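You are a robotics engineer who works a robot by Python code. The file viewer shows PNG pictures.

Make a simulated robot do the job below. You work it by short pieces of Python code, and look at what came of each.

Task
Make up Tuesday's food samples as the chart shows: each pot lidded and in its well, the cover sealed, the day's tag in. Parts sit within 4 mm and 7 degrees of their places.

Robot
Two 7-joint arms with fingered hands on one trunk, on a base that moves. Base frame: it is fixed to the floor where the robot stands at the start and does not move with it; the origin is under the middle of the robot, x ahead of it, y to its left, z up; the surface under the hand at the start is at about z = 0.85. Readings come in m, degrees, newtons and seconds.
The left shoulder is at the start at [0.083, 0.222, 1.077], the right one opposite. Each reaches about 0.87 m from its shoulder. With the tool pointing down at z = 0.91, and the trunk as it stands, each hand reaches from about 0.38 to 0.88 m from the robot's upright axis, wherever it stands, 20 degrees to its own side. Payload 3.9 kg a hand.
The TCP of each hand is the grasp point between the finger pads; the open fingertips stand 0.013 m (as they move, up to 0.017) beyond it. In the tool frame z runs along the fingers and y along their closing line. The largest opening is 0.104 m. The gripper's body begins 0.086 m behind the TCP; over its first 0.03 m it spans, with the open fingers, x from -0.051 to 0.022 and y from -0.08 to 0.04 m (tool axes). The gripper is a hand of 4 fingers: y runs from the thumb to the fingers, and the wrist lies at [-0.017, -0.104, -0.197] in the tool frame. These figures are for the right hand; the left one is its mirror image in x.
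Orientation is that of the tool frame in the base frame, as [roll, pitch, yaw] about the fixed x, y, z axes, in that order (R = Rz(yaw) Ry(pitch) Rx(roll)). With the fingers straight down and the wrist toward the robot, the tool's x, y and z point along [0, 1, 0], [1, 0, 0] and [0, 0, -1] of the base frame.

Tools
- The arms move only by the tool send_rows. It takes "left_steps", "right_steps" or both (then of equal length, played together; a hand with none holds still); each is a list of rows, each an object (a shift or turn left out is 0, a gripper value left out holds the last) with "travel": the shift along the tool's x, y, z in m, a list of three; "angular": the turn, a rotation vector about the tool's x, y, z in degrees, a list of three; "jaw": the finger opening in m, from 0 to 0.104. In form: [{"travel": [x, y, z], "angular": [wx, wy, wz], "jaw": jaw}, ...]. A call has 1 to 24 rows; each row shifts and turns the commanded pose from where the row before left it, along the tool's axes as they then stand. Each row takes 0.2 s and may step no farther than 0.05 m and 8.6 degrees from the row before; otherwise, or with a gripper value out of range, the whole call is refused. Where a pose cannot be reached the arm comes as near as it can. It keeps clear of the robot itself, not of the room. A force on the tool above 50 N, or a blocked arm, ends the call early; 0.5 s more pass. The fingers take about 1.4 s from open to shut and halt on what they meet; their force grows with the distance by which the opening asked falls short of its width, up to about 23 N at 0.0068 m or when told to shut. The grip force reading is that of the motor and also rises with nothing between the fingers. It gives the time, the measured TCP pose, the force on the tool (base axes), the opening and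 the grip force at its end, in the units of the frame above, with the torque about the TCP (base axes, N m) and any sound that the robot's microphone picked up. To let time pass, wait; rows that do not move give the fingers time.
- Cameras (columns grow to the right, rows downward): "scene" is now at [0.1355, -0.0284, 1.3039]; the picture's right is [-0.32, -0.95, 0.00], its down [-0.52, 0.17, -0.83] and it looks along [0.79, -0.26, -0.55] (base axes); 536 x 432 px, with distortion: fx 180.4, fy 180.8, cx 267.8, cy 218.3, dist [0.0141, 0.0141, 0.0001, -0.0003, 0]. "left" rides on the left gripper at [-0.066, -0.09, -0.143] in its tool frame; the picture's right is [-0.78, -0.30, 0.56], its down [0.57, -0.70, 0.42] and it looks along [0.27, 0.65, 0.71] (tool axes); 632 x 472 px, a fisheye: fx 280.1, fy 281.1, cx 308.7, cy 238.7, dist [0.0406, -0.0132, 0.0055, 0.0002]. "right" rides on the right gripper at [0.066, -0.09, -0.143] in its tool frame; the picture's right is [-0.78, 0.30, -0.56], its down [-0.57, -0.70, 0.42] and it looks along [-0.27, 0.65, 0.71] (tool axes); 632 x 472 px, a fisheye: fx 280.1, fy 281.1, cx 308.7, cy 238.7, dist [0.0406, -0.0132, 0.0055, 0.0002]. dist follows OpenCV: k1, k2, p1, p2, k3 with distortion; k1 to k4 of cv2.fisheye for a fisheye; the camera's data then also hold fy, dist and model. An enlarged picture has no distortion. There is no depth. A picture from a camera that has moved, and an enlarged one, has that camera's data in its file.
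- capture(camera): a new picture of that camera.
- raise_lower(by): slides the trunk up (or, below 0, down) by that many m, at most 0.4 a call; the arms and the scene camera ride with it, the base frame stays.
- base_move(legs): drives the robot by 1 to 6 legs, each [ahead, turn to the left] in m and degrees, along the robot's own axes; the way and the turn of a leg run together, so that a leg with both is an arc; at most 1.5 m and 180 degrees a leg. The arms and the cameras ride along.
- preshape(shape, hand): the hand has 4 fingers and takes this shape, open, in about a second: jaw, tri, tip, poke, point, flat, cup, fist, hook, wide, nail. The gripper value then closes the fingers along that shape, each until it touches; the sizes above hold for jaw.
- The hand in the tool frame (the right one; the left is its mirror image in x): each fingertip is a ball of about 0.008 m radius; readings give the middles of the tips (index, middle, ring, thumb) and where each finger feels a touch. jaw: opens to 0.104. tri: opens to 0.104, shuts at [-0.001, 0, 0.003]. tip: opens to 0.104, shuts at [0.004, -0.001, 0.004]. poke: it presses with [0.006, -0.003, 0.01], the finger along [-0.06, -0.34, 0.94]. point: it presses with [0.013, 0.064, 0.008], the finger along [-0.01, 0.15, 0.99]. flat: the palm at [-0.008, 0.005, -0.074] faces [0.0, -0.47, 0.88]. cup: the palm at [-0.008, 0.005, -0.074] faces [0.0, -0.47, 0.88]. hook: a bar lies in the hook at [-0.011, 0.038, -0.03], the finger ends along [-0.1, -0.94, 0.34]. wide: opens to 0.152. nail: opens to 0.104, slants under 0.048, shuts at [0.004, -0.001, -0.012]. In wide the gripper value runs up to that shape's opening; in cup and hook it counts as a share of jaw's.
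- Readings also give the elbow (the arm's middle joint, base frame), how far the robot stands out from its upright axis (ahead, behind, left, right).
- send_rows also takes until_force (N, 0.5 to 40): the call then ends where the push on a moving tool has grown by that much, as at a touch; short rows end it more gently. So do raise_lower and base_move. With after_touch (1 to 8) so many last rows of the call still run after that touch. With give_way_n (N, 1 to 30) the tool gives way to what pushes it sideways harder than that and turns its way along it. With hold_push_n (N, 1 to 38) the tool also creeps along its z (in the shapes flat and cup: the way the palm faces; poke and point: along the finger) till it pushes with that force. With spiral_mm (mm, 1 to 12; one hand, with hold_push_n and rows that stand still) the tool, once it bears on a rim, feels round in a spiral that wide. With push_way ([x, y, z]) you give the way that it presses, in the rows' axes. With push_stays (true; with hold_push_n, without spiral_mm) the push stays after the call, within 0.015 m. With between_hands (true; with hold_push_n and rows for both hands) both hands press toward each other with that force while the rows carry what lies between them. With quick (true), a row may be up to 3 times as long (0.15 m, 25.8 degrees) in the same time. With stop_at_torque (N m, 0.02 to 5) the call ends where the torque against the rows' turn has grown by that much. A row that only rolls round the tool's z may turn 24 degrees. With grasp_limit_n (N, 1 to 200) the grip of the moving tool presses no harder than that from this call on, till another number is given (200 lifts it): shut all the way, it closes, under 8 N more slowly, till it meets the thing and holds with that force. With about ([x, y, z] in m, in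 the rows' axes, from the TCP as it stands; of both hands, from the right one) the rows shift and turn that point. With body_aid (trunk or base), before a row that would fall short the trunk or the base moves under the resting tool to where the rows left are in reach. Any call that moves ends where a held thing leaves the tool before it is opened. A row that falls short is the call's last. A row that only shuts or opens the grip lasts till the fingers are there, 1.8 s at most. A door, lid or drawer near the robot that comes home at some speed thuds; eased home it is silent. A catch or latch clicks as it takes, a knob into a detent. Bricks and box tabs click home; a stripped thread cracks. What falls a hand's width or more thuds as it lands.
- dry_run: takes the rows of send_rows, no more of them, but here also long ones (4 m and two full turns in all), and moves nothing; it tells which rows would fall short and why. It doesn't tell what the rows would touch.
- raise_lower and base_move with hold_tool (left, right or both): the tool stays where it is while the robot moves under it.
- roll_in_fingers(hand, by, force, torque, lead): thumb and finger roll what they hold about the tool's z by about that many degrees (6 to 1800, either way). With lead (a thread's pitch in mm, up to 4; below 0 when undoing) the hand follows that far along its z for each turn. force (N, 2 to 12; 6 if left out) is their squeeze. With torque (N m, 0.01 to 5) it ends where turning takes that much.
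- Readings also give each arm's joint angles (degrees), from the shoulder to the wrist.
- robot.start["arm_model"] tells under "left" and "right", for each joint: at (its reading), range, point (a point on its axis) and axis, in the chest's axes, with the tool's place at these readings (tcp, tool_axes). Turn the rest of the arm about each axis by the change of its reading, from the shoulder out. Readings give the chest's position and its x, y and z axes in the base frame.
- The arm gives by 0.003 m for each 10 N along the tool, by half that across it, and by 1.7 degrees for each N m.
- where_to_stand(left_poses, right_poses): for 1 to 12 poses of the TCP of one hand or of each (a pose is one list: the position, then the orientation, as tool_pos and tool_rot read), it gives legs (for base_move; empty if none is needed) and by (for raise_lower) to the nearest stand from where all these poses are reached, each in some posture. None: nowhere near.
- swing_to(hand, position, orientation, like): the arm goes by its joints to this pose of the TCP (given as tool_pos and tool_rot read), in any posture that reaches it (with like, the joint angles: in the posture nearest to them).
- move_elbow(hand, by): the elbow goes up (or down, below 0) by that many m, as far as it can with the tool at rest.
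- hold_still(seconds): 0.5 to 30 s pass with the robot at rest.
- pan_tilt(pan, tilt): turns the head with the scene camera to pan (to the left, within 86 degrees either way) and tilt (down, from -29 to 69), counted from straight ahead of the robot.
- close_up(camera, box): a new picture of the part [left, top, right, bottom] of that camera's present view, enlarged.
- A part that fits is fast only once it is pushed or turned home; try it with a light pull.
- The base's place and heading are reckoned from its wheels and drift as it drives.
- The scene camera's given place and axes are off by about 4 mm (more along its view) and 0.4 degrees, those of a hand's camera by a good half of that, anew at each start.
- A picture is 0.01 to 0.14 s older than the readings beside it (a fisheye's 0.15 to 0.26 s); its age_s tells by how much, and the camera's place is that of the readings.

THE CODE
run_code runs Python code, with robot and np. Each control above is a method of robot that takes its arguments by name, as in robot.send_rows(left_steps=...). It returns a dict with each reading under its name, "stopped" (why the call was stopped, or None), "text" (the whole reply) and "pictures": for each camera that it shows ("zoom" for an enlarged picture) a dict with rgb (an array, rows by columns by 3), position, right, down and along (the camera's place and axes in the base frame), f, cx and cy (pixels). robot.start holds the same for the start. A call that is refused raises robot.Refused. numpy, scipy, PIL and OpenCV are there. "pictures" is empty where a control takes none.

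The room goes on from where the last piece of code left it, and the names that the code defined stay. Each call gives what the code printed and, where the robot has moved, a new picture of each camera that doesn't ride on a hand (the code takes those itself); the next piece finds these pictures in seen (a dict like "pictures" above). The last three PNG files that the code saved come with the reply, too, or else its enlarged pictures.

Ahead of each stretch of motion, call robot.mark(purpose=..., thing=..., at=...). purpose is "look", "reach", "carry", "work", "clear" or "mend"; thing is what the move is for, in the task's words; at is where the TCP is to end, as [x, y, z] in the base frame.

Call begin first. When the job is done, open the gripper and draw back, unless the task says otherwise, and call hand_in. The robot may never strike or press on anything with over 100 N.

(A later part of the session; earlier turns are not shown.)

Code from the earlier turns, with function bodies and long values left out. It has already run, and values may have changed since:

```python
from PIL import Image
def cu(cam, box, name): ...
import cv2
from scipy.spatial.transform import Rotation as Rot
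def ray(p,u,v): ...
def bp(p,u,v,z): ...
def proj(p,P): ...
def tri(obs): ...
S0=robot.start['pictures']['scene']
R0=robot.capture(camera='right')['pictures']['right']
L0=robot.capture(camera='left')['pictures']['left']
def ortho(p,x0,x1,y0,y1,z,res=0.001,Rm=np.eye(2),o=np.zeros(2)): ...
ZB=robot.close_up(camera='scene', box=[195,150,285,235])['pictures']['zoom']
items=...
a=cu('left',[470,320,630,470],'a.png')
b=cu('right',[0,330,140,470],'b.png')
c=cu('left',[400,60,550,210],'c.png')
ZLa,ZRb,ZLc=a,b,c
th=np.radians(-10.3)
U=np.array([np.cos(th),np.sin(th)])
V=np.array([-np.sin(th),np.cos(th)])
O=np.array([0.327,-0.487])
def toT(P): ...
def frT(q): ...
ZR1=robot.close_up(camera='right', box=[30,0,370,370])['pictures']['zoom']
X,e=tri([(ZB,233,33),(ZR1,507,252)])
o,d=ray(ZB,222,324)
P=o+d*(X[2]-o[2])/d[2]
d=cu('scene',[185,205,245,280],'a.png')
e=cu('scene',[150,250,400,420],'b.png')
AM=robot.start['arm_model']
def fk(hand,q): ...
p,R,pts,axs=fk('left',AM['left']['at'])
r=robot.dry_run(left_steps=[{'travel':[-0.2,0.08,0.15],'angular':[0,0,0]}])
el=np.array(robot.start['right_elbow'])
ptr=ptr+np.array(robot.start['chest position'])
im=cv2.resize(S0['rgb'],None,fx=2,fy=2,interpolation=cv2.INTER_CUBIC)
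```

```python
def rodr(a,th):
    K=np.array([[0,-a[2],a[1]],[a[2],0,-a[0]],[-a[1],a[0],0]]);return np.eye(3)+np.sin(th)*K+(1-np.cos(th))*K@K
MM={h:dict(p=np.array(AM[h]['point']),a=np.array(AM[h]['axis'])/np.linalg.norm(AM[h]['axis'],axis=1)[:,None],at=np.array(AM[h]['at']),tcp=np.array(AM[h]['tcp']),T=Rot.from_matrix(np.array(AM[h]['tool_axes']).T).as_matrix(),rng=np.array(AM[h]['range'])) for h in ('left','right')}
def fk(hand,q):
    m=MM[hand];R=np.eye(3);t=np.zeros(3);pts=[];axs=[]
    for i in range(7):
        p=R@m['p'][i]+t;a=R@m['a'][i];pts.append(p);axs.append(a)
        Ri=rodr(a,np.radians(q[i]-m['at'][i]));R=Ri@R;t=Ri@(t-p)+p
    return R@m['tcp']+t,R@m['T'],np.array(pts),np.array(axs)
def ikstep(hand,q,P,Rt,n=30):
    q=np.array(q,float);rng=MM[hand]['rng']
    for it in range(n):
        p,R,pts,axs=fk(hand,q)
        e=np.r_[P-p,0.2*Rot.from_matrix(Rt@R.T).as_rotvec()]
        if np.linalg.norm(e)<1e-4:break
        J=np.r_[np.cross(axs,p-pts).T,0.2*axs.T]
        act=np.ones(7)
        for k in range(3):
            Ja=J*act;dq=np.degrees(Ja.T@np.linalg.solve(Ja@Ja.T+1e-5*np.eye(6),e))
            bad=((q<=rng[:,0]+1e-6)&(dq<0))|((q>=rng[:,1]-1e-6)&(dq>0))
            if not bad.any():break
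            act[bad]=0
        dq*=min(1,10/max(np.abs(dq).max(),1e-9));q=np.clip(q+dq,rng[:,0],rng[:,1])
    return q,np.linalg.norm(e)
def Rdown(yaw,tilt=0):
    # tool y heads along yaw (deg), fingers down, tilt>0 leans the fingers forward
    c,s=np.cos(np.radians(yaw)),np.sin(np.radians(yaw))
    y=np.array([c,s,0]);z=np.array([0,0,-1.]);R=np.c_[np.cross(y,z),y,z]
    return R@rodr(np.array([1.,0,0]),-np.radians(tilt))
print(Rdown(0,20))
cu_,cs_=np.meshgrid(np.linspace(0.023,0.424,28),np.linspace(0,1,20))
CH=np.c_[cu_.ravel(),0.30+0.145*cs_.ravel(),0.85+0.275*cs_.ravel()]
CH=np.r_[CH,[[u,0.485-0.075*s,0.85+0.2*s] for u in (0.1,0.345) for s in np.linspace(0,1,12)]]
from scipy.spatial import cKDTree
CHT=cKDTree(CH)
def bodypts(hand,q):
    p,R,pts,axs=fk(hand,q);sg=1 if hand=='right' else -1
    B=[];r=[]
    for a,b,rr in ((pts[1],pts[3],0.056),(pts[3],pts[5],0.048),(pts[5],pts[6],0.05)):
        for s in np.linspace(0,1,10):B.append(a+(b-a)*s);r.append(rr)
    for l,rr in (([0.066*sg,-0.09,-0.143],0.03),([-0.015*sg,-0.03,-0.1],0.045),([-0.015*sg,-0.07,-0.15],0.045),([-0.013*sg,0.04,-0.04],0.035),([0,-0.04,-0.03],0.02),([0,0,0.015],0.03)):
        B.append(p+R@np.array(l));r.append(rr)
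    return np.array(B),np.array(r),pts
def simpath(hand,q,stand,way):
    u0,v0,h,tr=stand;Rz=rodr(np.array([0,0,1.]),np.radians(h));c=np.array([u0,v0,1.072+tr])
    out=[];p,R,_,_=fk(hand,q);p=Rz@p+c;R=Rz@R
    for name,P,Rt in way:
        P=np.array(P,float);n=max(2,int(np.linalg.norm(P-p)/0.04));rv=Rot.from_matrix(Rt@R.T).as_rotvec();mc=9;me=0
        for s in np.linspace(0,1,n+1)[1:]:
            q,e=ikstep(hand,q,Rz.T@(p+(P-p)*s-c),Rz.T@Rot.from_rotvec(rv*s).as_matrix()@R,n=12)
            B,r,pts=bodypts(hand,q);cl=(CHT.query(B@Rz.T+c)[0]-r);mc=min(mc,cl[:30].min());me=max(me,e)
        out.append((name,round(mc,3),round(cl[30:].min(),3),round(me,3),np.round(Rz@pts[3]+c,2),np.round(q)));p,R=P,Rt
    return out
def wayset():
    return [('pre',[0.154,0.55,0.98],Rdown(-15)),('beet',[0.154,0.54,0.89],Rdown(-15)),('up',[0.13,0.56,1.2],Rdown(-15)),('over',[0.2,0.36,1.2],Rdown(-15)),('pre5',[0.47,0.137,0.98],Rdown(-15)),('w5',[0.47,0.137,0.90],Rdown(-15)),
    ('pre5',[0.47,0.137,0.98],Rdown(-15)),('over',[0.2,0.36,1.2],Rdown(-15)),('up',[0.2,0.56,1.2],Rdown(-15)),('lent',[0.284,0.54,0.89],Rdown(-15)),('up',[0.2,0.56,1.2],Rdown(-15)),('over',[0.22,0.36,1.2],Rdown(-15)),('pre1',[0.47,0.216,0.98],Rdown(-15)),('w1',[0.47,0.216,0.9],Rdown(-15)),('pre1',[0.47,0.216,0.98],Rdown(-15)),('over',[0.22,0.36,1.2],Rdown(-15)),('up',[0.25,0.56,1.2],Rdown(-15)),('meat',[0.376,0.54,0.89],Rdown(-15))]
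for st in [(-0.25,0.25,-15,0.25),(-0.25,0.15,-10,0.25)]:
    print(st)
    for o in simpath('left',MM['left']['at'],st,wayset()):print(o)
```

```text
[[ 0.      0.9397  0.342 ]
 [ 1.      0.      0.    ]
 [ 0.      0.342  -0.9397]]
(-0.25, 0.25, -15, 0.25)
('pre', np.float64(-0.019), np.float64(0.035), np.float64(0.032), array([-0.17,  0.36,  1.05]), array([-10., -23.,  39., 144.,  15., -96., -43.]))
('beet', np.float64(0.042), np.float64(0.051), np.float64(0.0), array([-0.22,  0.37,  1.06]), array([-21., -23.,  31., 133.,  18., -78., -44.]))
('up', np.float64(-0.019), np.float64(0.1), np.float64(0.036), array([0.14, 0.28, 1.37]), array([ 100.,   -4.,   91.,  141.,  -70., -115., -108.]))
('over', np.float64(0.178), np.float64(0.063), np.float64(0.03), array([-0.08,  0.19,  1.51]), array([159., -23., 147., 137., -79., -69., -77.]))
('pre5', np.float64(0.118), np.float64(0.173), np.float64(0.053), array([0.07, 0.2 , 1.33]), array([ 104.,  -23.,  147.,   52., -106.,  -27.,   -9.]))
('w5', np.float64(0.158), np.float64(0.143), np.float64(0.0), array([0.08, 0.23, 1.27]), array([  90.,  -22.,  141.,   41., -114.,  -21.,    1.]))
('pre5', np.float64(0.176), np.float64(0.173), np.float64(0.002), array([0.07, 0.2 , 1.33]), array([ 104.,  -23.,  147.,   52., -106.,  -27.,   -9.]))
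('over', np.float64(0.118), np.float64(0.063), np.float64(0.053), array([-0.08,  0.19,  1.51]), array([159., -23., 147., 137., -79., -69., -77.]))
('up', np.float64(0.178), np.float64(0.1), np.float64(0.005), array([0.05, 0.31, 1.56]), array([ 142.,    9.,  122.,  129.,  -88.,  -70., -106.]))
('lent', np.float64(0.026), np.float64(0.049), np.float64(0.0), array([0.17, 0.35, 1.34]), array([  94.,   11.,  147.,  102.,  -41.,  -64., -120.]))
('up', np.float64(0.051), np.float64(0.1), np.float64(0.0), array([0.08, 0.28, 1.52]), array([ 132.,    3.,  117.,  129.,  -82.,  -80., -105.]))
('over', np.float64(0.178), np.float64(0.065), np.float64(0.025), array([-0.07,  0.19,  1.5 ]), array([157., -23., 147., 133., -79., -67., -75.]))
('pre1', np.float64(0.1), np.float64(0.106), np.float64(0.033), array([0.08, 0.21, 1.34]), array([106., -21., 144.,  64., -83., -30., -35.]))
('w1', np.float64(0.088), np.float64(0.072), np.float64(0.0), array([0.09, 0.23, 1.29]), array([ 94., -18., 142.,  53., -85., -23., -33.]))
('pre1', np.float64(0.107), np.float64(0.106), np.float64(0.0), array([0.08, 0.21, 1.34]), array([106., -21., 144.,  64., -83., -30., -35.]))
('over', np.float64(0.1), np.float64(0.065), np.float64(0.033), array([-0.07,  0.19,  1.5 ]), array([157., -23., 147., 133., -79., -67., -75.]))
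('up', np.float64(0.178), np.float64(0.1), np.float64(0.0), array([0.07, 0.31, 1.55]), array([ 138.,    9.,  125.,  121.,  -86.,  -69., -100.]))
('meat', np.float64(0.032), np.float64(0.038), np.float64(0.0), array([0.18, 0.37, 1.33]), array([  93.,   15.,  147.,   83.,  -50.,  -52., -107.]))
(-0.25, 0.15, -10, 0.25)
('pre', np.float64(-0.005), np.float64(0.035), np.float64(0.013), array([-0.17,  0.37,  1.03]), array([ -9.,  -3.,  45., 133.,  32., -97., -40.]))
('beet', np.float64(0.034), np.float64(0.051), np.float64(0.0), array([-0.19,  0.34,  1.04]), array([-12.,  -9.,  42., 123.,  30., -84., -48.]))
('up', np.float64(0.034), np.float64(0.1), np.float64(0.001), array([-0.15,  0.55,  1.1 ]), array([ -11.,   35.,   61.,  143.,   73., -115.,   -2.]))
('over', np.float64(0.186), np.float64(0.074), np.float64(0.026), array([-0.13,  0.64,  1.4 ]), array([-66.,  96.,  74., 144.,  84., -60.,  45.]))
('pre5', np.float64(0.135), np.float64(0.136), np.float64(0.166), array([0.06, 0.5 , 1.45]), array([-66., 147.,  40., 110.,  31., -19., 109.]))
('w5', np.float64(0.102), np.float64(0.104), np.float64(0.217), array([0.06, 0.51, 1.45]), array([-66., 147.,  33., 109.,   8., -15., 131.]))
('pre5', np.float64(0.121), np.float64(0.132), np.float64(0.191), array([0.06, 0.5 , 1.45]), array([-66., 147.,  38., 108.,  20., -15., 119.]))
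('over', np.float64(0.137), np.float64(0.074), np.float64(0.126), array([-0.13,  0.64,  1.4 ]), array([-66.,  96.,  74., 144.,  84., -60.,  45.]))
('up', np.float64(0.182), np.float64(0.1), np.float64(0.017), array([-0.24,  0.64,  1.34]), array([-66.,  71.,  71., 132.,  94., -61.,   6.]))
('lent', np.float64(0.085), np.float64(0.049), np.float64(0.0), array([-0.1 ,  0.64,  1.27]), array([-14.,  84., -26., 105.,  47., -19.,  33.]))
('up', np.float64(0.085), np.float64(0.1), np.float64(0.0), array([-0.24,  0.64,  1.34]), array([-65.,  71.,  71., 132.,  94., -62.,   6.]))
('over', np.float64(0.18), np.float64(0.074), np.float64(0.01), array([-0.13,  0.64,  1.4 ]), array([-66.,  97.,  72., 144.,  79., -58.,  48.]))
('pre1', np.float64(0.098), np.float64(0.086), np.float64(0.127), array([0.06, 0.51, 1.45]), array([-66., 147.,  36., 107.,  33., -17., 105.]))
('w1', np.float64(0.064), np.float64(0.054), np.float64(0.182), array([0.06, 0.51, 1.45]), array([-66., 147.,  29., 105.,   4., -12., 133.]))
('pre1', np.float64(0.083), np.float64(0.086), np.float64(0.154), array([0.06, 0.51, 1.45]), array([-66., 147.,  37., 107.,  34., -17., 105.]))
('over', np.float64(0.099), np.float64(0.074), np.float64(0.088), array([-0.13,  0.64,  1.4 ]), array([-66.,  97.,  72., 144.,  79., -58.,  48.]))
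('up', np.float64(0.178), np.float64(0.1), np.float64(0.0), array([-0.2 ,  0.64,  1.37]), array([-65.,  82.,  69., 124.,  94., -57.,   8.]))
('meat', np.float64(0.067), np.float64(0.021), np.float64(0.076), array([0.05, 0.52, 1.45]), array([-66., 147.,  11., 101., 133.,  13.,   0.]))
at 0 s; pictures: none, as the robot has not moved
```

```python
def zoom_at(cam,P,size,ref=None):
    # enlarged picture round the 3D point P, about size metres wide
    if ref is None: ref=robot.capture(camera=cam)['pictures'][cam]
    P=np.array(P,float);u,v=proj(ref,P)[0];d=np.linalg.norm(P-ref['position'])
    Q=[P+size/2*np.array(ref[k])*s for k in('right','down') for s in(1,-1)]
    h=max(np.abs(proj(ref,Q)-[u,v]).max(),ref['f']*size/2/d,8);H,W=ref['rgb'].shape[:2]
    hw=h;hh=h
    box=[max(0,u-hw),max(0,v-hh),min(W-1,u+hw),min(H-1,v+hh)]
    return robot.close_up(camera=cam,box=[int(round(b)) for b in box])['pictures']['zoom']
def tile(ims,name,cols=2,w=None):
    ims=[i['rgb'] if isinstance(i,dict) else i for i in ims]
    H=max(i.shape[0] for i in ims);W=max(i.shape[1] for i in ims);rows=(len(ims)+cols-1)//cols
    T=np.zeros((rows*H,cols*W,3),np.uint8)
    for k,i in enumerate(ims):T[k//cols*H:k//cols*H+i.shape[0],k%cols*W:k%cols*W+i.shape[1]]=i
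    if w: T=cv2.resize(T,(w,int(T.shape[0]*w/T.shape[1])),interpolation=cv2.INTER_AREA)
    Image.fromarray(T).save(name)
zs=[zoom_at('scene',[0.575,0.017,0.875],0.11,S0),zoom_at('left',[0.575,0.017,0.875],0.1,L0),zoom_at('scene',[0.43,-0.309,0.86],0.11,S0),zoom_at('right',[0.612,-0.325,0.875],0.1,R0)]
print([(z['rgb'].shape,z['f']) for z in zs])
tile(zs,'a.png')
```

```text
[((434, 536, 3), 2245.8), ((632, 632, 3), 1377.4), ((434, 536, 3), 2183.2), ((632, 632, 3), 2357.6)]
at 0 s; pictures: a.png
```

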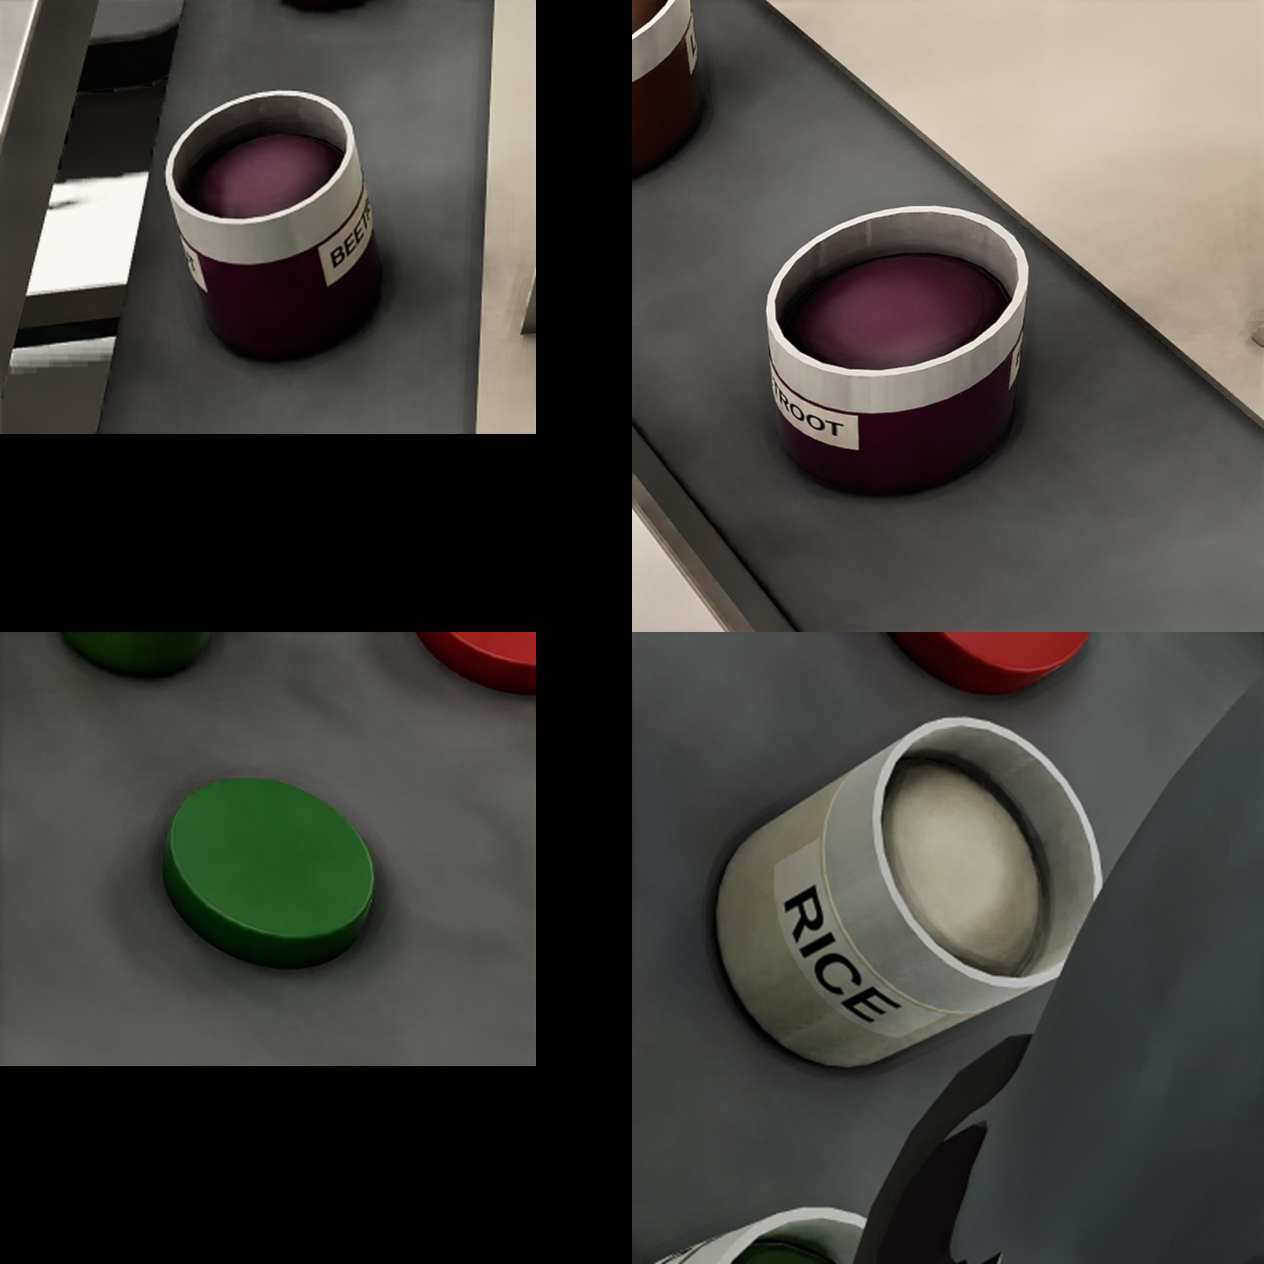

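```python
from scipy.optimize import least_squares
from scipy.ndimage import map_coordinates, gaussian_filter
def pproj(p,P):
    Q=np.atleast_2d(P)-p['position'];z=Q@p['along']
    if 'model' in p: return proj(p,P)
    return np.c_[Q@p['right']/z*p['f']+p['cx'],Q@p['down']/z*p['f']+p['cy']]
def circ(c,r,a,n=None):
    if n is None: e1,e2=np.array([1.,0,0]),np.array([0,1.,0])
    else:
        n=np.array(n)/np.linalg.norm(n);e1=np.cross([0,1.,0],n);e1/=np.linalg.norm(e1);e2=np.cross(n,e1)
    return np.array(c)+r*(np.outer(np.cos(a),e1)+np.outer(np.sin(a),e2))
def snap(p,c,r,a,mode,w,n=None):
    uv=pproj(p,circ(c,r,a,n));t=pproj(p,circ(c,r,a+0.01,n))-uv;t/=np.linalg.norm(t,axis=1)[:,None]
    nn=np.c_[t[:,1],-t[:,0]];cc=pproj(p,np.array(c))[0];nn*=np.sign(((uv-cc)*nn).sum(1))[:,None]
    if '_g' not in p: p['_g']=gaussian_filter(p['rgb'].astype(float),(1.0,1.0,0))
    s=np.arange(-w-8,w+8.01,0.5);pts=uv[:,None,:]+s[None,:,None]*nn[:,None,:]
    I=np.stack([map_coordinates(p['_g'][...,k],[pts[...,1],pts[...,0]],order=1,mode='nearest') for k in range(3)],-1)
    g=I.mean(-1)
    if mode=='ridge':
        m=I.min(-1);k=12;sc=m-0.5*(np.roll(m,k,1)+np.roll(m,-k,1));sc=np.minimum(sc,3*(m-np.maximum(np.roll(m,k,1),np.roll(m,-k,1)))+20)
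        sc=gaussian_filter(sc,(0,2))
    else:
        d=np.roll(I,-2,1)-np.roll(I,2,1)
        if mode=='edge': sc=np.linalg.norm(d,axis=-1)
        elif mode=='out_dark': sc=-d.mean(-1)
        elif mode=='out_light': sc=d.mean(-1)
        elif mode=='sat':
            sat=I.max(-1)-I.min(-1);sc=np.roll(sat,2,1)-np.roll(sat,-2,1)
    sc[:,np.abs(s)>w]=-1e9;j=sc.argmax(1);H,W=p['rgb'].shape[:2]
    q=uv+s[j][:,None]*nn;ok=(q[:,0]>2)&(q[:,1]>2)&(q[:,0]<W-3)&(q[:,1]<H-3)&(sc.max(1)>3)
    return q,nn,ok
def arc(p,c,kind,half=80):
    d=p['position']-np.array(c);a0=np.arctan2(d[1],d[0])
    if kind=='all':return np.linspace(0,2*np.pi,90,endpoint=False)
    if kind=='near':return a0+np.radians(np.linspace(-half,half,45))
    if kind=='far':return a0+np.pi+np.radians(np.linspace(-half,half,45))
    return a0+np.radians(np.linspace(kind[0],kind[1],45))
def fit(pics,par,free,parts,ws=(25,12,6,4),name=None,verbose=True):
    # par: dict with x,y,z,r,...; parts(par)-> list of (centre, radius, arc kind, mode)
    par=dict(par)
    for w in ws:
        obs=[]
        for p in pics:
            for i,(c,r,kind,mode) in enumerate(parts(par)):
                a=arc(p,c,kind);q,nn,ok=snap(p,c,r,a,mode,w)
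                if '_mask' in p: ok&=p['_mask'][np.clip(q[:,1].astype(int),0,p['_mask'].shape[0]-1),np.clip(q[:,0].astype(int),0,p['_mask'].shape[1]-1)]
                obs.append((p,i,a[ok],q[ok],nn[ok]))
        def res(x):
            pp=dict(par);pp.update(zip(free,x));ps=parts(pp)
            return np.concatenate([((pproj(p,circ(ps[i][0],ps[i][1],a))-q)*nn).sum(1) for p,i,a,q,nn in obs if len(a)])
        s=least_squares(res,[par[k] for k in free],loss='cauchy',f_scale=max(1,w/6),x_scale=1e-3)
        par.update(zip(free,map(float,s.x)))
    e=res(s.x);par['inl']=float((np.abs(e)<1.5).mean());par['med']=float(np.median(np.abs(e)))
    ims=[]
    for p in pics:
        im=p['rgb'].copy()
        for c,r,kind,mode in parts(par):
            for u,v in pproj(p,circ(c,r,arc(p,c,kind))): cv2.circle(im,(int(round(u*4)),int(round(v*4))),5,(255,0,255),-1,cv2.LINE_AA,2)
        ims.append(im)
    par['ims']=ims
    if verbose:print(name or '',{k:round(v,4) for k,v in par.items() if k!='ims'})
    return par
def potparts(q): return [([q['x'],q['y'],q['z']],q['r']-0.0008,'all','ridge'),([q['x'],q['y'],q['z']-q['h']],q['r'],'near','edge')]
def rimparts(q): return [([q['x'],q['y'],q['z']],q['r']-0.0008,'all','ridge')]
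def lidparts(q): return [([q['x'],q['y'],q['z']],q['r'],'far','sat'),([q['x'],q['y'],q['z']],q['r'],(-60,60),'out_dark'),([q['x'],q['y'],q['z']-q['h']],q['r'],'near','edge')]
X,e=tri([(zs[0],260,156),(zs[1],266,291)]);print(X,e)
fs=[]
for p in zs[:2]:
    c=bp(p,*((260,156) if p is zs[0] else (266,291)),X[2])
    f=fit([p],dict(x=c[0],y=c[1],z=c[2],r=0.025,h=0.046),['x','y','r'],rimparts)
    f=fit([p],f,['h'],potparts,ws=(15,8,4));fs+=f['ims']
c=bp(zs[2],270,226,0.861)
f=fit([zs[2]],dict(x=c[0],y=c[1],z=c[2],r=0.027,h=0.011),['x','y','r','h'],lidparts,ws=(12,6,4));fs+=f['ims']
c=bp(zs[3],355,222,X[2])
f=fit([zs[3]],dict(x=c[0],y=c[1],z=c[2],r=0.025,h=0.046),['x','y','r'],rimparts);f=fit([zs[3]],f,['h'],potparts,ws=(15,8,4));fs+=f['ims']
tile(fs,'a.png')
```

```text
[0.579  0.0154 0.8904] [0.0007, 0.0007]
 {'x': 0.5803, 'y': 0.0151, 'z': np.float64(0.8904), 'r': 0.0231, 'h': 0.046, 'inl': 1.0, 'med': 0.0193}
 {'x': 0.5803, 'y': 0.0151, 'z': np.float64(0.8904), 'r': 0.0231, 'h': 0.0513, 'inl': 0.8667, 'med': 0.5}
 {'x': 0.5797, 'y': 0.0165, 'z': np.float64(0.8904), 'r': 0.0233, 'h': 0.046, 'inl': 1.0, 'med': 0.0315}
 {'x': 0.5797, 'y': 0.0165, 'z': np.float64(0.8904), 'r': 0.0233, 'h': 0.0517, 'inl': 0.9111, 'med': 0.074}
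 {'x': 0.4287, 'y': -0.3085, 'z': np.float64(0.861), 'r': 0.0249, 'h': 0.0121, 'inl': 1.0, 'med': 0.0355}
 {'x': 0.6213, 'y': -0.3198, 'z': np.float64(0.8904), 'r': 0.0234, 'h': 0.046, 'inl': 0.9753, 'med': 0.0322}
 {'x': 0.6213, 'y': -0.3198, 'z': np.float64(0.8904), 'r': 0.0234, 'h': 0.0497, 'inl': 0.9762, 'med': 0.041}
at 0 s; pictures: a.png
```

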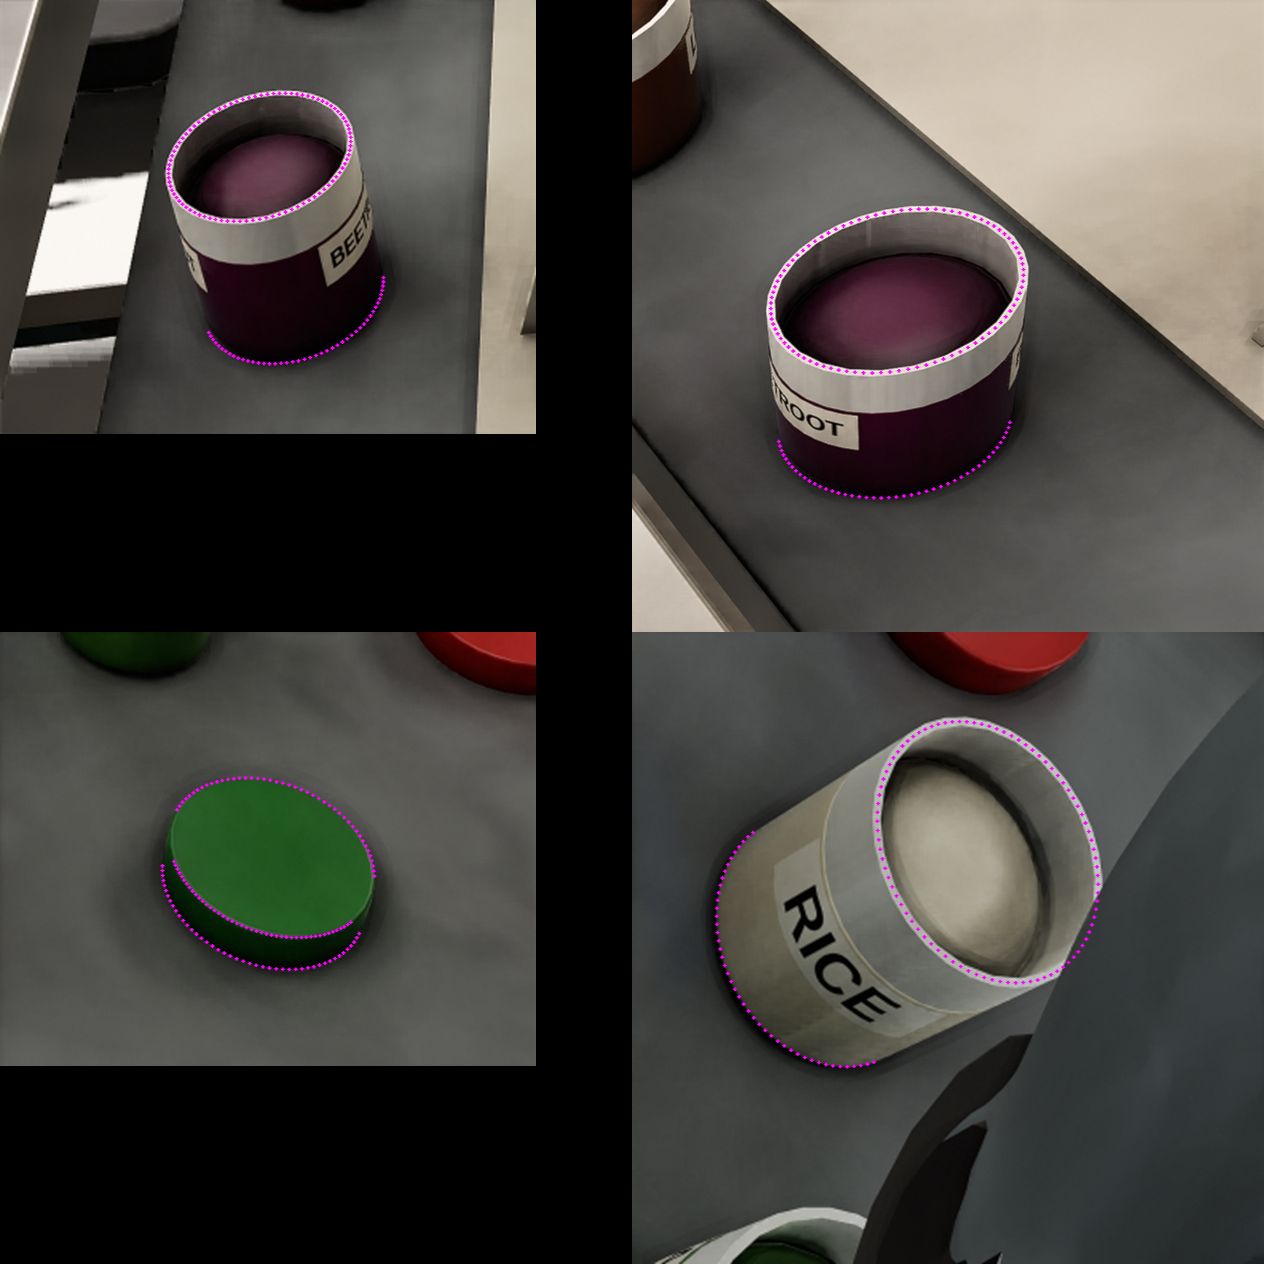

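```python
OBS=[]   # (camera, name, camera position, camera axes, centre in camera axes for r=0.023)
def camR(p): return np.c_[p['right'],p['down'],p['along']]
def coarse(p,c,r,span=0.012,zs=(0,),mode='ridge'):
    if '_g' not in p: p['_g']=gaussian_filter(p['rgb'].astype(float),(1.0,1.0,0))
    m=p['_g'].min(-1);sc=np.clip(gaussian_filter(m,2.5)-gaussian_filter(m,7),-5,25)
    a=np.linspace(0,2*np.pi,60,endpoint=False);best=(-1e9,None)
    for dz in zs:
      for dx in np.arange(-span,span+1e-6,0.001):
        for dy in np.arange(-span,span+1e-6,0.001):
            cc=np.array(c)+[dx,dy,dz];uv=pproj(p,circ(cc,r,a))
            s=map_coordinates(sc,[uv[:,1],uv[:,0]],order=0,mode='constant').mean()
            if s>best[0]:best=(s,cc)
    return best[1]
def see_rim(cam,name,c,ref=None,span=0.012,keep=True,size=0.1):
    p=zoom_at(cam,np.array(c)-[0,0,0.01],size,ref);c=coarse(p,c,0.0222,span)
    f=fit([p],dict(x=c[0],y=c[1],z=c[2],r=0.023),['x','y','z'],rimparts,ws=(12,6,4),name=cam+' '+name)
    f['p']=p;f['c']=np.array([f['x'],f['y'],f['z']])
    if keep and f['inl']>0.6: OBS.append((cam,name,p['position'].copy(),camR(p),camR(p).T@(f['c']-p['position'])))
    return f
G0={'beet':[0.58,0.016],'lentil':[0.708,-0.007],'meat':[0.80,-0.023],'beans':[0.528,-0.332],'rice':[0.62,-0.324],'mac':[1.026,-0.298],'ham':[1.195,-0.325],'potato':[1.30,-0.326]}
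ims=[]
for cam,ref,names in (('scene',S0,list(G0)),('left',L0,['beet','lentil','meat']),('right',R0,['rice','mac'])):
    for n in names:
        f=see_rim(cam,n,G0[n]+[0.891],ref,span=0.02);ims.append(cv2.resize(f['ims'][0],(400,int(400*f['ims'][0].shape[0]/f['ims'][0].shape[1]))))
tile(ims,'a.png',4)
```

```text
scene beet {'x': 0.5801, 'y': 0.0152, 'z': 0.8908, 'r': 0.023, 'inl': 1.0, 'med': 0.4374}
scene lentil {'x': 0.7111, 'y': -0.0077, 'z': 0.8924, 'r': 0.023, 'inl': 1.0, 'med': 0.0337}
scene meat {'x': 0.7887, 'y': -0.0231, 'z': 0.8938, 'r': 0.023, 'inl': 1.0, 'med': 0.4998}
scene beans {'x': 0.5292, 'y': -0.3298, 'z': 0.8921, 'r': 0.023, 'inl': 1.0, 'med': 0.4936}
scene rice {'x': 0.6185, 'y': -0.3272, 'z': 0.8929, 'r': 0.023, 'inl': 1.0, 'med': 0.3544}
scene mac {'x': 1.0116, 'y': -0.2948, 'z': 0.8972, 'r': 0.023, 'inl': 1.0, 'med': 0.4964}
scene ham {'x': 1.1871, 'y': -0.323, 'z': 0.8943, 'r': 0.023, 'inl': 0.9778, 'med': 0.4959}
scene potato {'x': 1.2673, 'y': -0.3189, 'z': 0.9023, 'r': 0.023, 'inl': 0.8333, 'med': 0.8679}
left beet {'x': 0.5775, 'y': 0.0183, 'z': 0.8941, 'r': 0.023, 'inl': 1.0, 'med': 0.0164}
left lentil {'x': 0.7097, 'y': -0.0036, 'z': 0.8945, 'r': 0.023, 'inl': 1.0, 'med': 0.0218}
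left meat {'x': 0.789, 'y': -0.0187, 'z': 0.8947, 'r': 0.023, 'inl': 1.0, 'med': 0.474}
right rice {'x': 0.6171, 'y': -0.317, 'z': 0.896, 'r': 0.023, 'inl': 0.963, 'med': 0.4601}
right mac {'x': 1.0133, 'y': -0.2836, 'z': 0.8981, 'r': 0.023, 'inl': 1.0, 'med': 0.4814}
at 0 s; pictures: a.png
```

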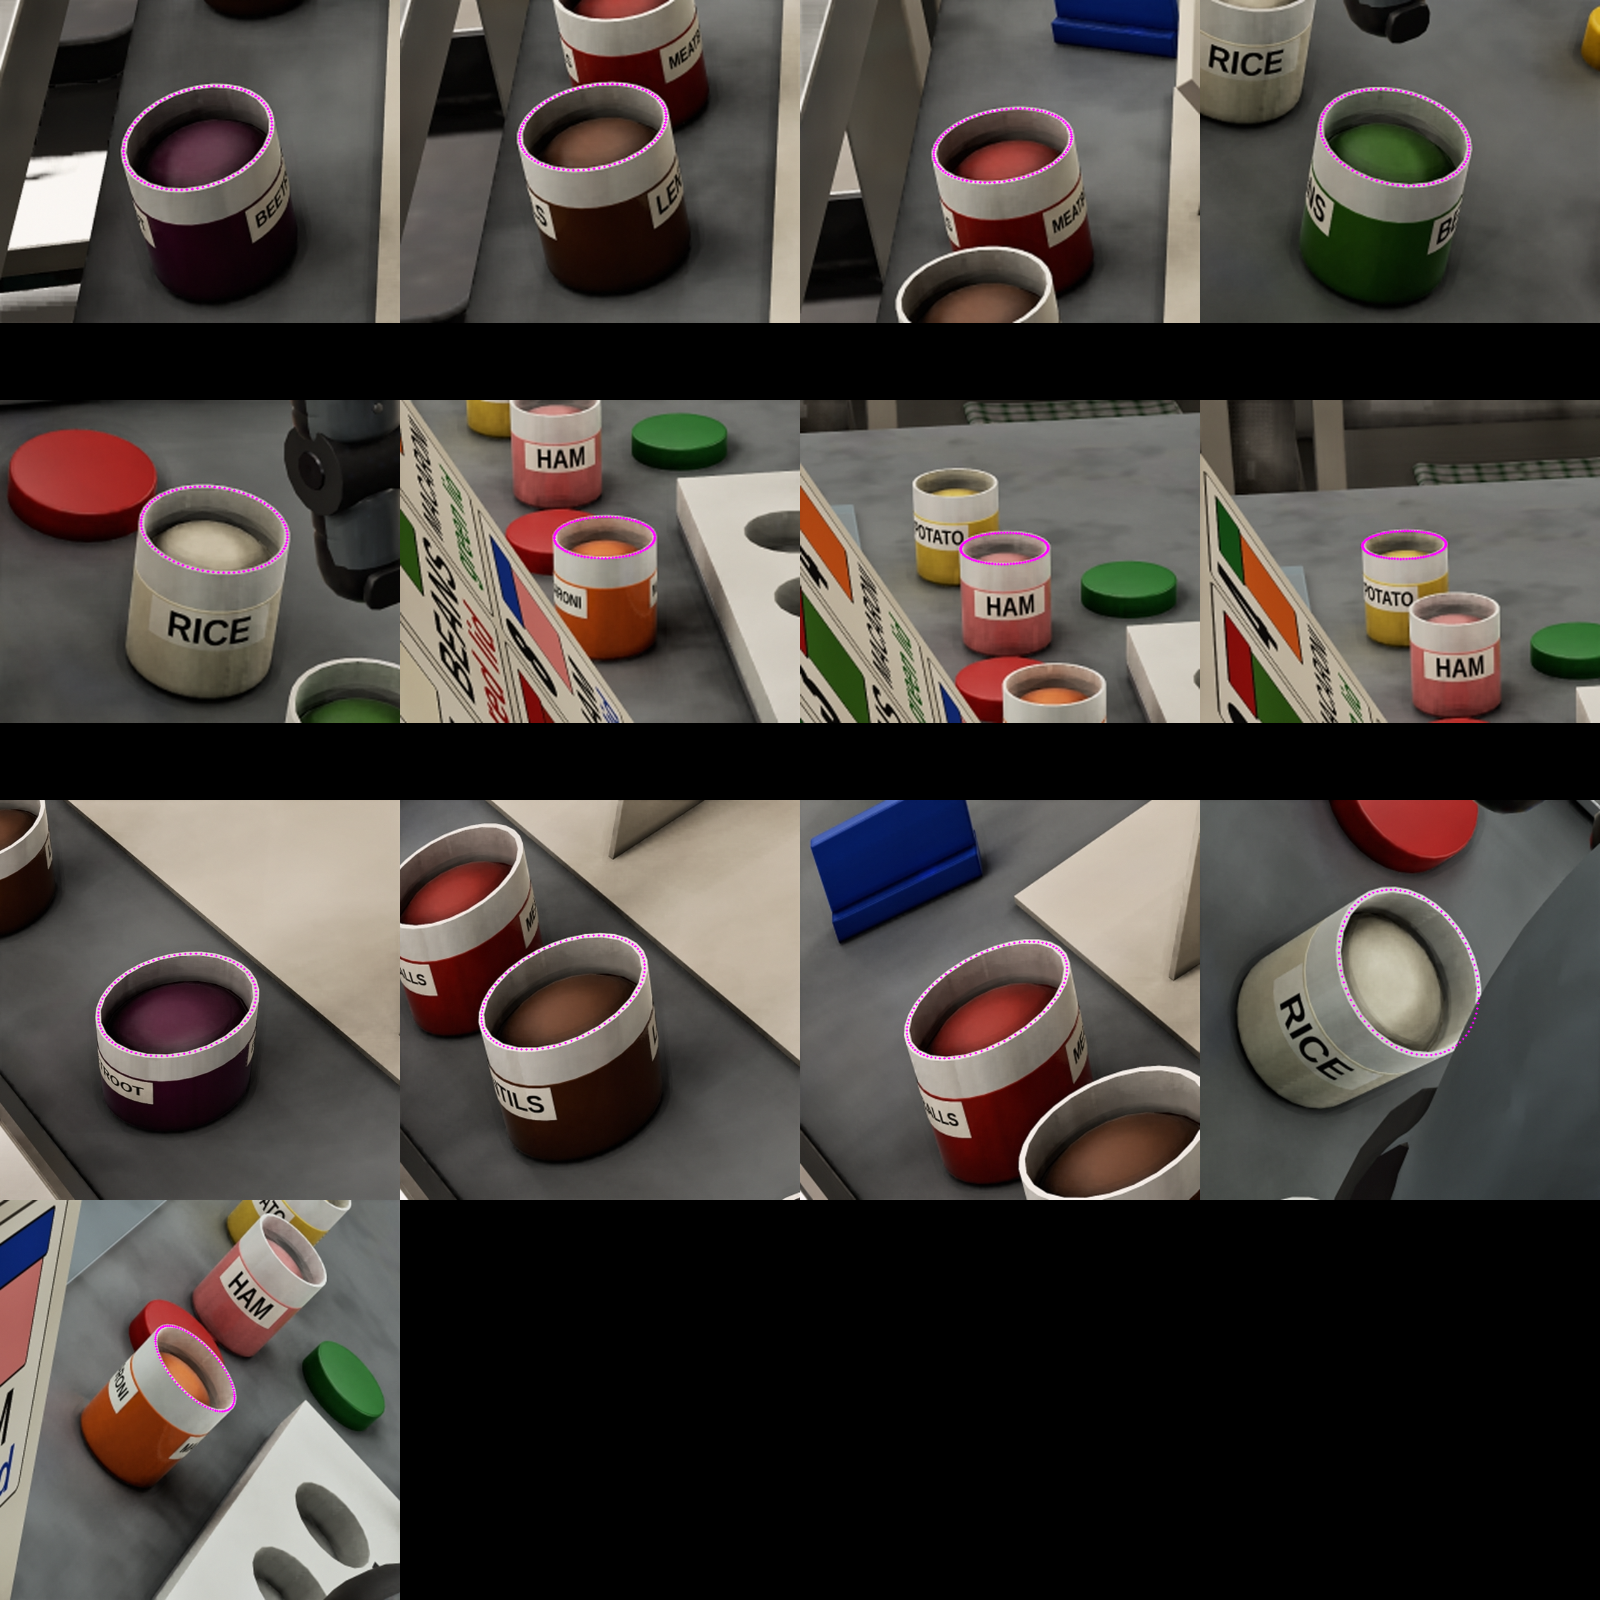

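```python
for n,P in dict(beet=[0.579,0.017],lentil=[0.710,-0.005],meat=[0.789,-0.021]).items():print(n,toT(P))
def show(o):
    for a in o:print('  %-6s arm %.3f hand %.3f err %.3f'%a[:4],a[4],a[5])
def wayset(y1=-10):
    return [('pre',[0.155,0.545,0.96],Rdown(y1)),('beet',[0.158,0.541,0.885],Rdown(y1)),('up',[0.13,0.545,0.95],Rdown(y1)),('back',[-0.02,0.53,0.97],Rdown(-20)),('pass',[-0.055,0.42,0.97],Rdown(-30)),('pass2',[-0.02,0.26,0.96],Rdown(-40)),('spot',[0.05,0.12,0.885],Rdown(-45)),
    ('up',[0.04,0.13,0.94],Rdown(-45)),('pass2',[-0.02,0.26,0.96],Rdown(-40)),('pass',[-0.055,0.42,0.97],Rdown(-30)),('back',[-0.0,0.53,0.97],Rdown(-20)),('lent',[0.29,0.543,0.885],Rdown(y1)),('meat',[0.371,0.542,0.885],Rdown(y1))]
for st in [(-0.409,0.42,10.3,0.0),(-0.409,0.42,10.3,0.12),(-0.36,0.43,10.3,0.12),(-0.36,0.43,10.3,0.2)]:
    print(st);show(simpath('left',MM['left']['at'],st,wayset()))
```

```text
beet [0.1578 0.5409]
lentil [0.2906 0.5427]
meat [0.3712 0.5411]
(-0.409, 0.42, 10.3, 0.0)
  pre    arm 0.080 hand 0.025 err 0.000 [-0.14  0.82  0.99] [ 58.  39. -41. 115.  48. -92.  48.]
  beet   arm 0.082 hand 0.051 err 0.000 [-0.16  0.82  0.96] [ 52.  39. -47. 114.  40. -85.  49.]
  up     arm 0.081 hand 0.030 err 0.000 [-0.15  0.83  0.98] [ 55.  41. -41. 121.  47. -93.  51.]
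  back   arm 0.079 hand 0.078 err 0.015 [-0.18  0.8   0.91] [  43.   31.  -29.  144.   48. -115.   47.]
  pass   arm 0.075 hand 0.008 err 0.012 [-0.14  0.73  0.92] [  51.   19.  -45.  144.   42. -115.   55.]
  pass2  arm 0.067 hand 0.061 err 0.000 [-0.1   0.63  0.96] [  66.    2.  -56.  116.   40. -100.   53.]
  spot   arm 0.040 hand 0.145 err 0.000 [-0.11  0.53  1.  ] [ 77. -16. -62.  74.  40. -74.  43.]
  up     arm 0.043 hand 0.156 err 0.000 [-0.1   0.54  1.02] [ 80. -15. -57.  79.  42. -81.  43.]
  pass2  arm 0.044 hand 0.061 err 0.000 [-0.1   0.63  0.96] [  66.    2.  -56.  116.   40. -100.   52.]
  pass   arm 0.067 hand 0.008 err 0.001 [-0.14  0.73  0.92] [  51.   19.  -45.  144.   42. -115.   55.]
  back   arm 0.074 hand 0.078 err 0.005 [-0.18  0.79  0.9 ] [  40.   28.  -29.  144.   42. -115.   44.]
  lent   arm 0.079 hand 0.052 err 0.000 [-0.11  0.72  0.96] [ 61.  19. -38.  76.  36. -78.  29.]
  meat   arm 0.089 hand 0.036 err 0.000 [-0.07  0.64  1.04] [ 80.   7. -41.  34.  45. -62.  17.]
(-0.409, 0.42, 10.3, 0.12)
  pre    arm 0.080 hand 0.025 err 0.000 [-0.18  0.82  1.05] [ 46.  38. -49. 113.  35. -81.  48.]
  beet   arm 0.082 hand 0.051 err 0.000 [-0.19  0.81  1.03] [ 41.  36. -54. 108.  27. -72.  49.]
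  up     arm 0.081 hand 0.030 err 0.000 [-0.19  0.83  1.04] [ 43.  40. -49. 118.  32. -81.  50.]
  back   arm 0.079 hand 0.089 err 0.000 [-0.31  0.74  0.93] [  12.   20.  -39.  144.   12. -103.   26.]
  pass   arm 0.084 hand 0.009 err 0.000 [-0.27  0.7   0.93] [  20.   12.  -57.  140.    7. -105.   31.]
  pass2  arm 0.067 hand 0.061 err 0.000 [-0.2   0.61  0.96] [ 34.  -7. -63. 111.  10. -95.  33.]
  spot   arm 0.070 hand 0.145 err 0.000 [-0.16  0.52  1.04] [ 56. -23. -66.  64.  22. -66.  36.]
  up     arm 0.072 hand 0.156 err 0.000 [-0.15  0.53  1.04] [ 57. -21. -62.  74.  23. -75.  35.]
  pass2  arm 0.072 hand 0.061 err 0.000 [-0.17  0.63  0.98] [ 41.  -2. -65. 112.  17. -93.  40.]
  pass   arm 0.067 hand 0.009 err 0.000 [-0.24  0.74  0.95] [  26.   19.  -59.  141.   13. -102.   40.]
  back   arm 0.080 hand 0.078 err 0.000 [-0.28  0.79  0.95] [ 20.  29. -40. 142.  21. -98.  34.]
  lent   arm 0.079 hand 0.052 err 0.000 [-0.13  0.7   1.03] [ 51.  13. -39.  69.  26. -66.  27.]
  meat   arm 0.089 hand 0.040 err 0.005 [-0.08  0.59  1.15] [ 83.  -1. -75.  12.  79. -41.  12.]
(-0.36, 0.43, 10.3, 0.12)
  pre    arm 0.080 hand 0.025 err 0.000 [-0.15  0.84  1.04] [ 42.  41. -50. 124.  32. -85.  53.]
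  beet   arm 0.082 hand 0.051 err 0.000 [-0.17  0.84  1.02] [ 37.  39. -56. 118.  24. -76.  54.]
  up     arm 0.081 hand 0.030 err 0.000 [-0.16  0.85  1.04] [ 39.  42. -51. 128.  29. -85.  55.]
  back   arm 0.079 hand 0.089 err 0.000 [-0.36  0.54  0.93] [ -16.  -18.  -48.  144.  -26. -104.  -13.]
  pass   arm 0.084 hand 0.009 err 0.000 [-0.38  0.55  0.93] [ -19.  -15.  -68.  138.  -30. -102.   -4.]
  pass2  arm 0.067 hand 0.061 err 0.000 [-0.28  0.53  0.94] [  4. -23. -69. 110. -16. -97.  13.]
  spot   arm 0.051 hand 0.145 err 0.000 [-0.12  0.53  1.02] [ 51. -23. -71.  71.  18. -71.  41.]
  up     arm 0.052 hand 0.156 err 0.000 [-0.12  0.53  1.03] [ 53. -22. -67.  80.  19. -79.  40.]
  pass2  arm 0.056 hand 0.061 err 0.000 [-0.14  0.63  0.97] [ 39.  -3. -71. 117.  13. -97.  45.]
  pass   arm 0.067 hand 0.009 err 0.000 [-0.25  0.69  0.91] [  13.    9.  -66.  144.   -4. -108.   31.]
  back   arm 0.080 hand 0.078 err 0.000 [-0.32  0.62  0.91] [  -3.   -5.  -43.  144.  -12. -107.    2.]
  lent   arm 0.079 hand 0.052 err 0.000 [-0.14  0.62  0.97] [ 35. -10. -15.  79.  -2. -76.   8.]
  meat   arm 0.089 hand 0.036 err 0.000 [-0.07  0.62  1.04] [ 55.  -7. -11.  49.   5. -63.  10.]
(-0.36, 0.43, 10.3, 0.2)
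  pre    arm 0.080 hand 0.025 err 0.000 [-0.17  0.84  1.09] [ 35.  39. -55. 118.  22. -76.  52.]
  beet   arm 0.082 hand 0.051 err 0.000 [-0.19  0.82  1.07] [ 31.  36. -60. 109.  15. -66.  54.]
  up     arm 0.081 hand 0.030 err 0.000 [-0.19  0.84  1.09] [ 32.  40. -56. 122.  19. -76.  54.]
  back   arm 0.079 hand 0.089 err 0.000 [-0.37  0.73  0.99] [ -9.  19. -48. 144.  -6. -88.  18.]
  pass   arm 0.084 hand 0.009 err 0.000 [-0.35  0.69  0.98] [ -4.  12. -67. 137. -14. -91.  22.]
  pass2  arm 0.067 hand 0.061 err 0.000 [-0.26  0.6   1.  ] [ 10. -10. -71. 108.  -9. -86.  24.]
  spot   arm 0.061 hand 0.145 err 0.000 [-0.14  0.53  1.09] [ 48. -23. -79.  62.  17. -59.  44.]
  up     arm 0.060 hand 0.156 err 0.000 [-0.13  0.55  1.09] [ 49. -20. -75.  74.  17. -69.  43.]
  pass2  arm 0.061 hand 0.061 err 0.000 [-0.15  0.66  1.04] [ 36.   3. -79. 112.   9. -85.  48.]
  pass   arm 0.067 hand 0.009 err 0.000 [-0.22  0.8   1.04] [ 24.  31. -76. 141.   1. -89.  51.]
  back   arm 0.080 hand 0.078 err 0.000 [-0.29  0.84  1.04] [ 10.  40. -54. 144.   8. -84.  41.]
  lent   arm 0.079 hand 0.052 err 0.000 [-0.12  0.74  1.08] [ 42.  17. -49.  76.  22. -60.  35.]
  meat   arm 0.089 hand 0.036 err 0.000 [-0.06  0.67  1.13] [ 58.   6. -49.  42.  33. -47.  26.]
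at 0 s; pictures: none, as the robot has not moved
```

```python
from scipy.interpolate import PchipInterpolator
from scipy.spatial.transform import Slerp
ST=dict(robot.start)
def upd(r):
    for k,v in r.items():
        if k!='pictures':ST[k]=v
    return r
def pose(h): return np.array(ST[h+'_tool_pos'],float),Rot.from_euler('xyz',ST[h+'_tool_rot'],degrees=True).as_matrix()
TH=-10.3
def RT(yaw,tilt=0): return Rdown(yaw+TH,tilt)
def torows(p,R,poses):
    rows=[]
    for P,Rn in poses:
        rows.append({'travel':[float(x) for x in R.T@(P-p)],'angular':[float(x) for x in np.degrees(Rot.from_matrix(R.T@Rn).as_rotvec())]});p,R=P,Rn
    return rows
def densepath(p,R,way,blend=0.04):
    # polyline with rounded corners; gives dense poses and a cost (rows) along it
    Ps=[p]+[np.array(w[0],float) for w in way];Rs=[R]+[w[1] for w in way]
    rv=[Rot.from_matrix(r@R.T).as_rotvec() for r in Rs]
    X=[np.r_[a,b] for a,b in zip(Ps,rv)];out=[X[0]]
    for i in range(1,len(X)):
        if i<len(X)-1:
            bl=way[i-1][2] if len(way[i-1])>2 else blend
            l0=np.linalg.norm((X[i]-X[i-1])[:3])+1e-9;l1=np.linalg.norm((X[i+1]-X[i])[:3])+1e-9
            A=X[i]+(X[i-1]-X[i])*min(0.5,bl/l0);B=X[i]+(X[i+1]-X[i])*min(0.5,bl/l1)
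            a0=out[-1];out+=[a0+(A-a0)*s for s in np.linspace(0,1,30)[1:]]
            out+=[(1-s)**2*A+2*s*(1-s)*X[i]+s*s*B for s in np.linspace(0,1,20)[1:]]
        else: a0=out[-1];out+=[a0+(X[i]-a0)*s for s in np.linspace(0,1,30)[1:]]
    return np.array(out)
def plan(h,way,step=0.04,ang=7.5,n=None,blend=0.04,start=None,ease=(True,True)):
    p,R=start or pose(h);D=densepath(p,R,way,blend);d=np.diff(D,axis=0)
    c=np.r_[0,np.cumsum(np.maximum(np.linalg.norm(d[:,:3],axis=1)/step,np.degrees(np.linalg.norm(d[:,3:],axis=1))/ang)+1e-9)]
    def wts(n):
        w=np.ones(n)
        if n>=3:
            if ease[0]:w[0]=0.5
            if ease[1]:w[-1]=0.35
        if n>=6:
            if ease[0]:w[0]=0.35;w[1]=0.75
            if ease[1]:w[-2]=0.7;w[-1]=0.3
        return w
    m=1
    while wts(m).sum()<c[-1]:m+=1
    if n: m=max(m,n)
    s=np.cumsum(wts(m));s=s/s[-1]*c[-1]
    Q=np.stack([np.interp(s,c,D[:,k]) for k in range(6)],1)
    return [(q[:3],Rot.from_rotvec(q[3:]).as_matrix()@R) for q in Q]
def simposes(h,poses,q=None):
    q=np.array(ST[h+'_joint angles'] if q is None else q,float);c=np.array(ST['chest position']);A=np.array(ST['chest axes']).T;out=[]
    for P,Rn in poses:
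        q,e=ikstep(h,q,A.T@(P-c),A.T@Rn,n=12);B,r,pts=bodypts(h,q)
        Bt=np.array([toT(b) for b in B@A.T+c]);cl=CHT.query(Bt)[0]-r
        out.append((cl[:30].min(),cl[30:].min(),e,toT(A@pts[3]+c),q.copy()))
    return out
def W(u,v,z,yaw,tilt=0,bl=None): return (frT([u,v,z]),RT(yaw,tilt))+(() if bl is None else (bl,))
for yaws in [(-20,-35,-45),(-30,-60,-60)]:
    way=[W(0.158,0.541,0.886,-10),W(0.14,0.545,0.95,-10),W(-0.03,0.55,0.96,yaws[0]),W(-0.075,0.42,0.96,yaws[1]),W(-0.05,0.28,0.96,yaws[2]),W(0.05,0.12,0.94,-45),W(0.05,0.12,0.886,-45),W(0.05,0.12,0.94,-45),W(-0.05,0.28,0.96,yaws[2]),W(-0.075,0.42,0.96,yaws[1]),W(-0.03,0.55,0.96,yaws[0]),W(0.37,0.541,0.95,-10),W(0.371,0.541,0.886,-10)]
    print(robot.dry_run(left_steps=torows(*pose('left'),[w[:2] for w in way]))['text'])
    o=simposes('left',plan('left',way))
    print('arm',min(a[0] for a in o),'hand',min(a[1] for a in o),'err',max(a[2] for a in o))
```

```text
left hand would fall short: row 3, 4, 6, 7, 8, 9, 10, 11, 12 (row 3: joint 4, 6 at its end (1 is at the shoulder); short by 0.036 m and 2.0 degrees; another posture of the arm reaches the last pose; with body_aid the robot looks for a place from which the rows are in reach)
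left fingertips at the last pose, as now bent (base frame): [[0.84, -0.053, 0.884], [0.849, -0.031, 0.883], [0.857, -0.009, 0.887], [0.732, 0.0, 0.886]]
arm 0.044032574199760394 hand 0.01386250091549706 err 0.027682143183922692
left hand would fall short: row 3, 4, 6, 7, 8, 9, 10, 11 (row 3: joint 4, 6 at its end (1 is at the shoulder); short by 0.032 m and 4.0 degrees; another posture of the arm reaches the last pose; with body_aid the robot looks for a place from which the rows are in reach)
left fingertips at the last pose, as now bent (base frame): [[0.84, -0.053, 0.884], [0.849, -0.031, 0.883], [0.857, -0.009, 0.887], [0.732, 0.0, 0.886]]
arm 0.050321417444223845 hand 0.024797352763814007 err 0.02042974907702212
at 0 s; pictures: scene
```

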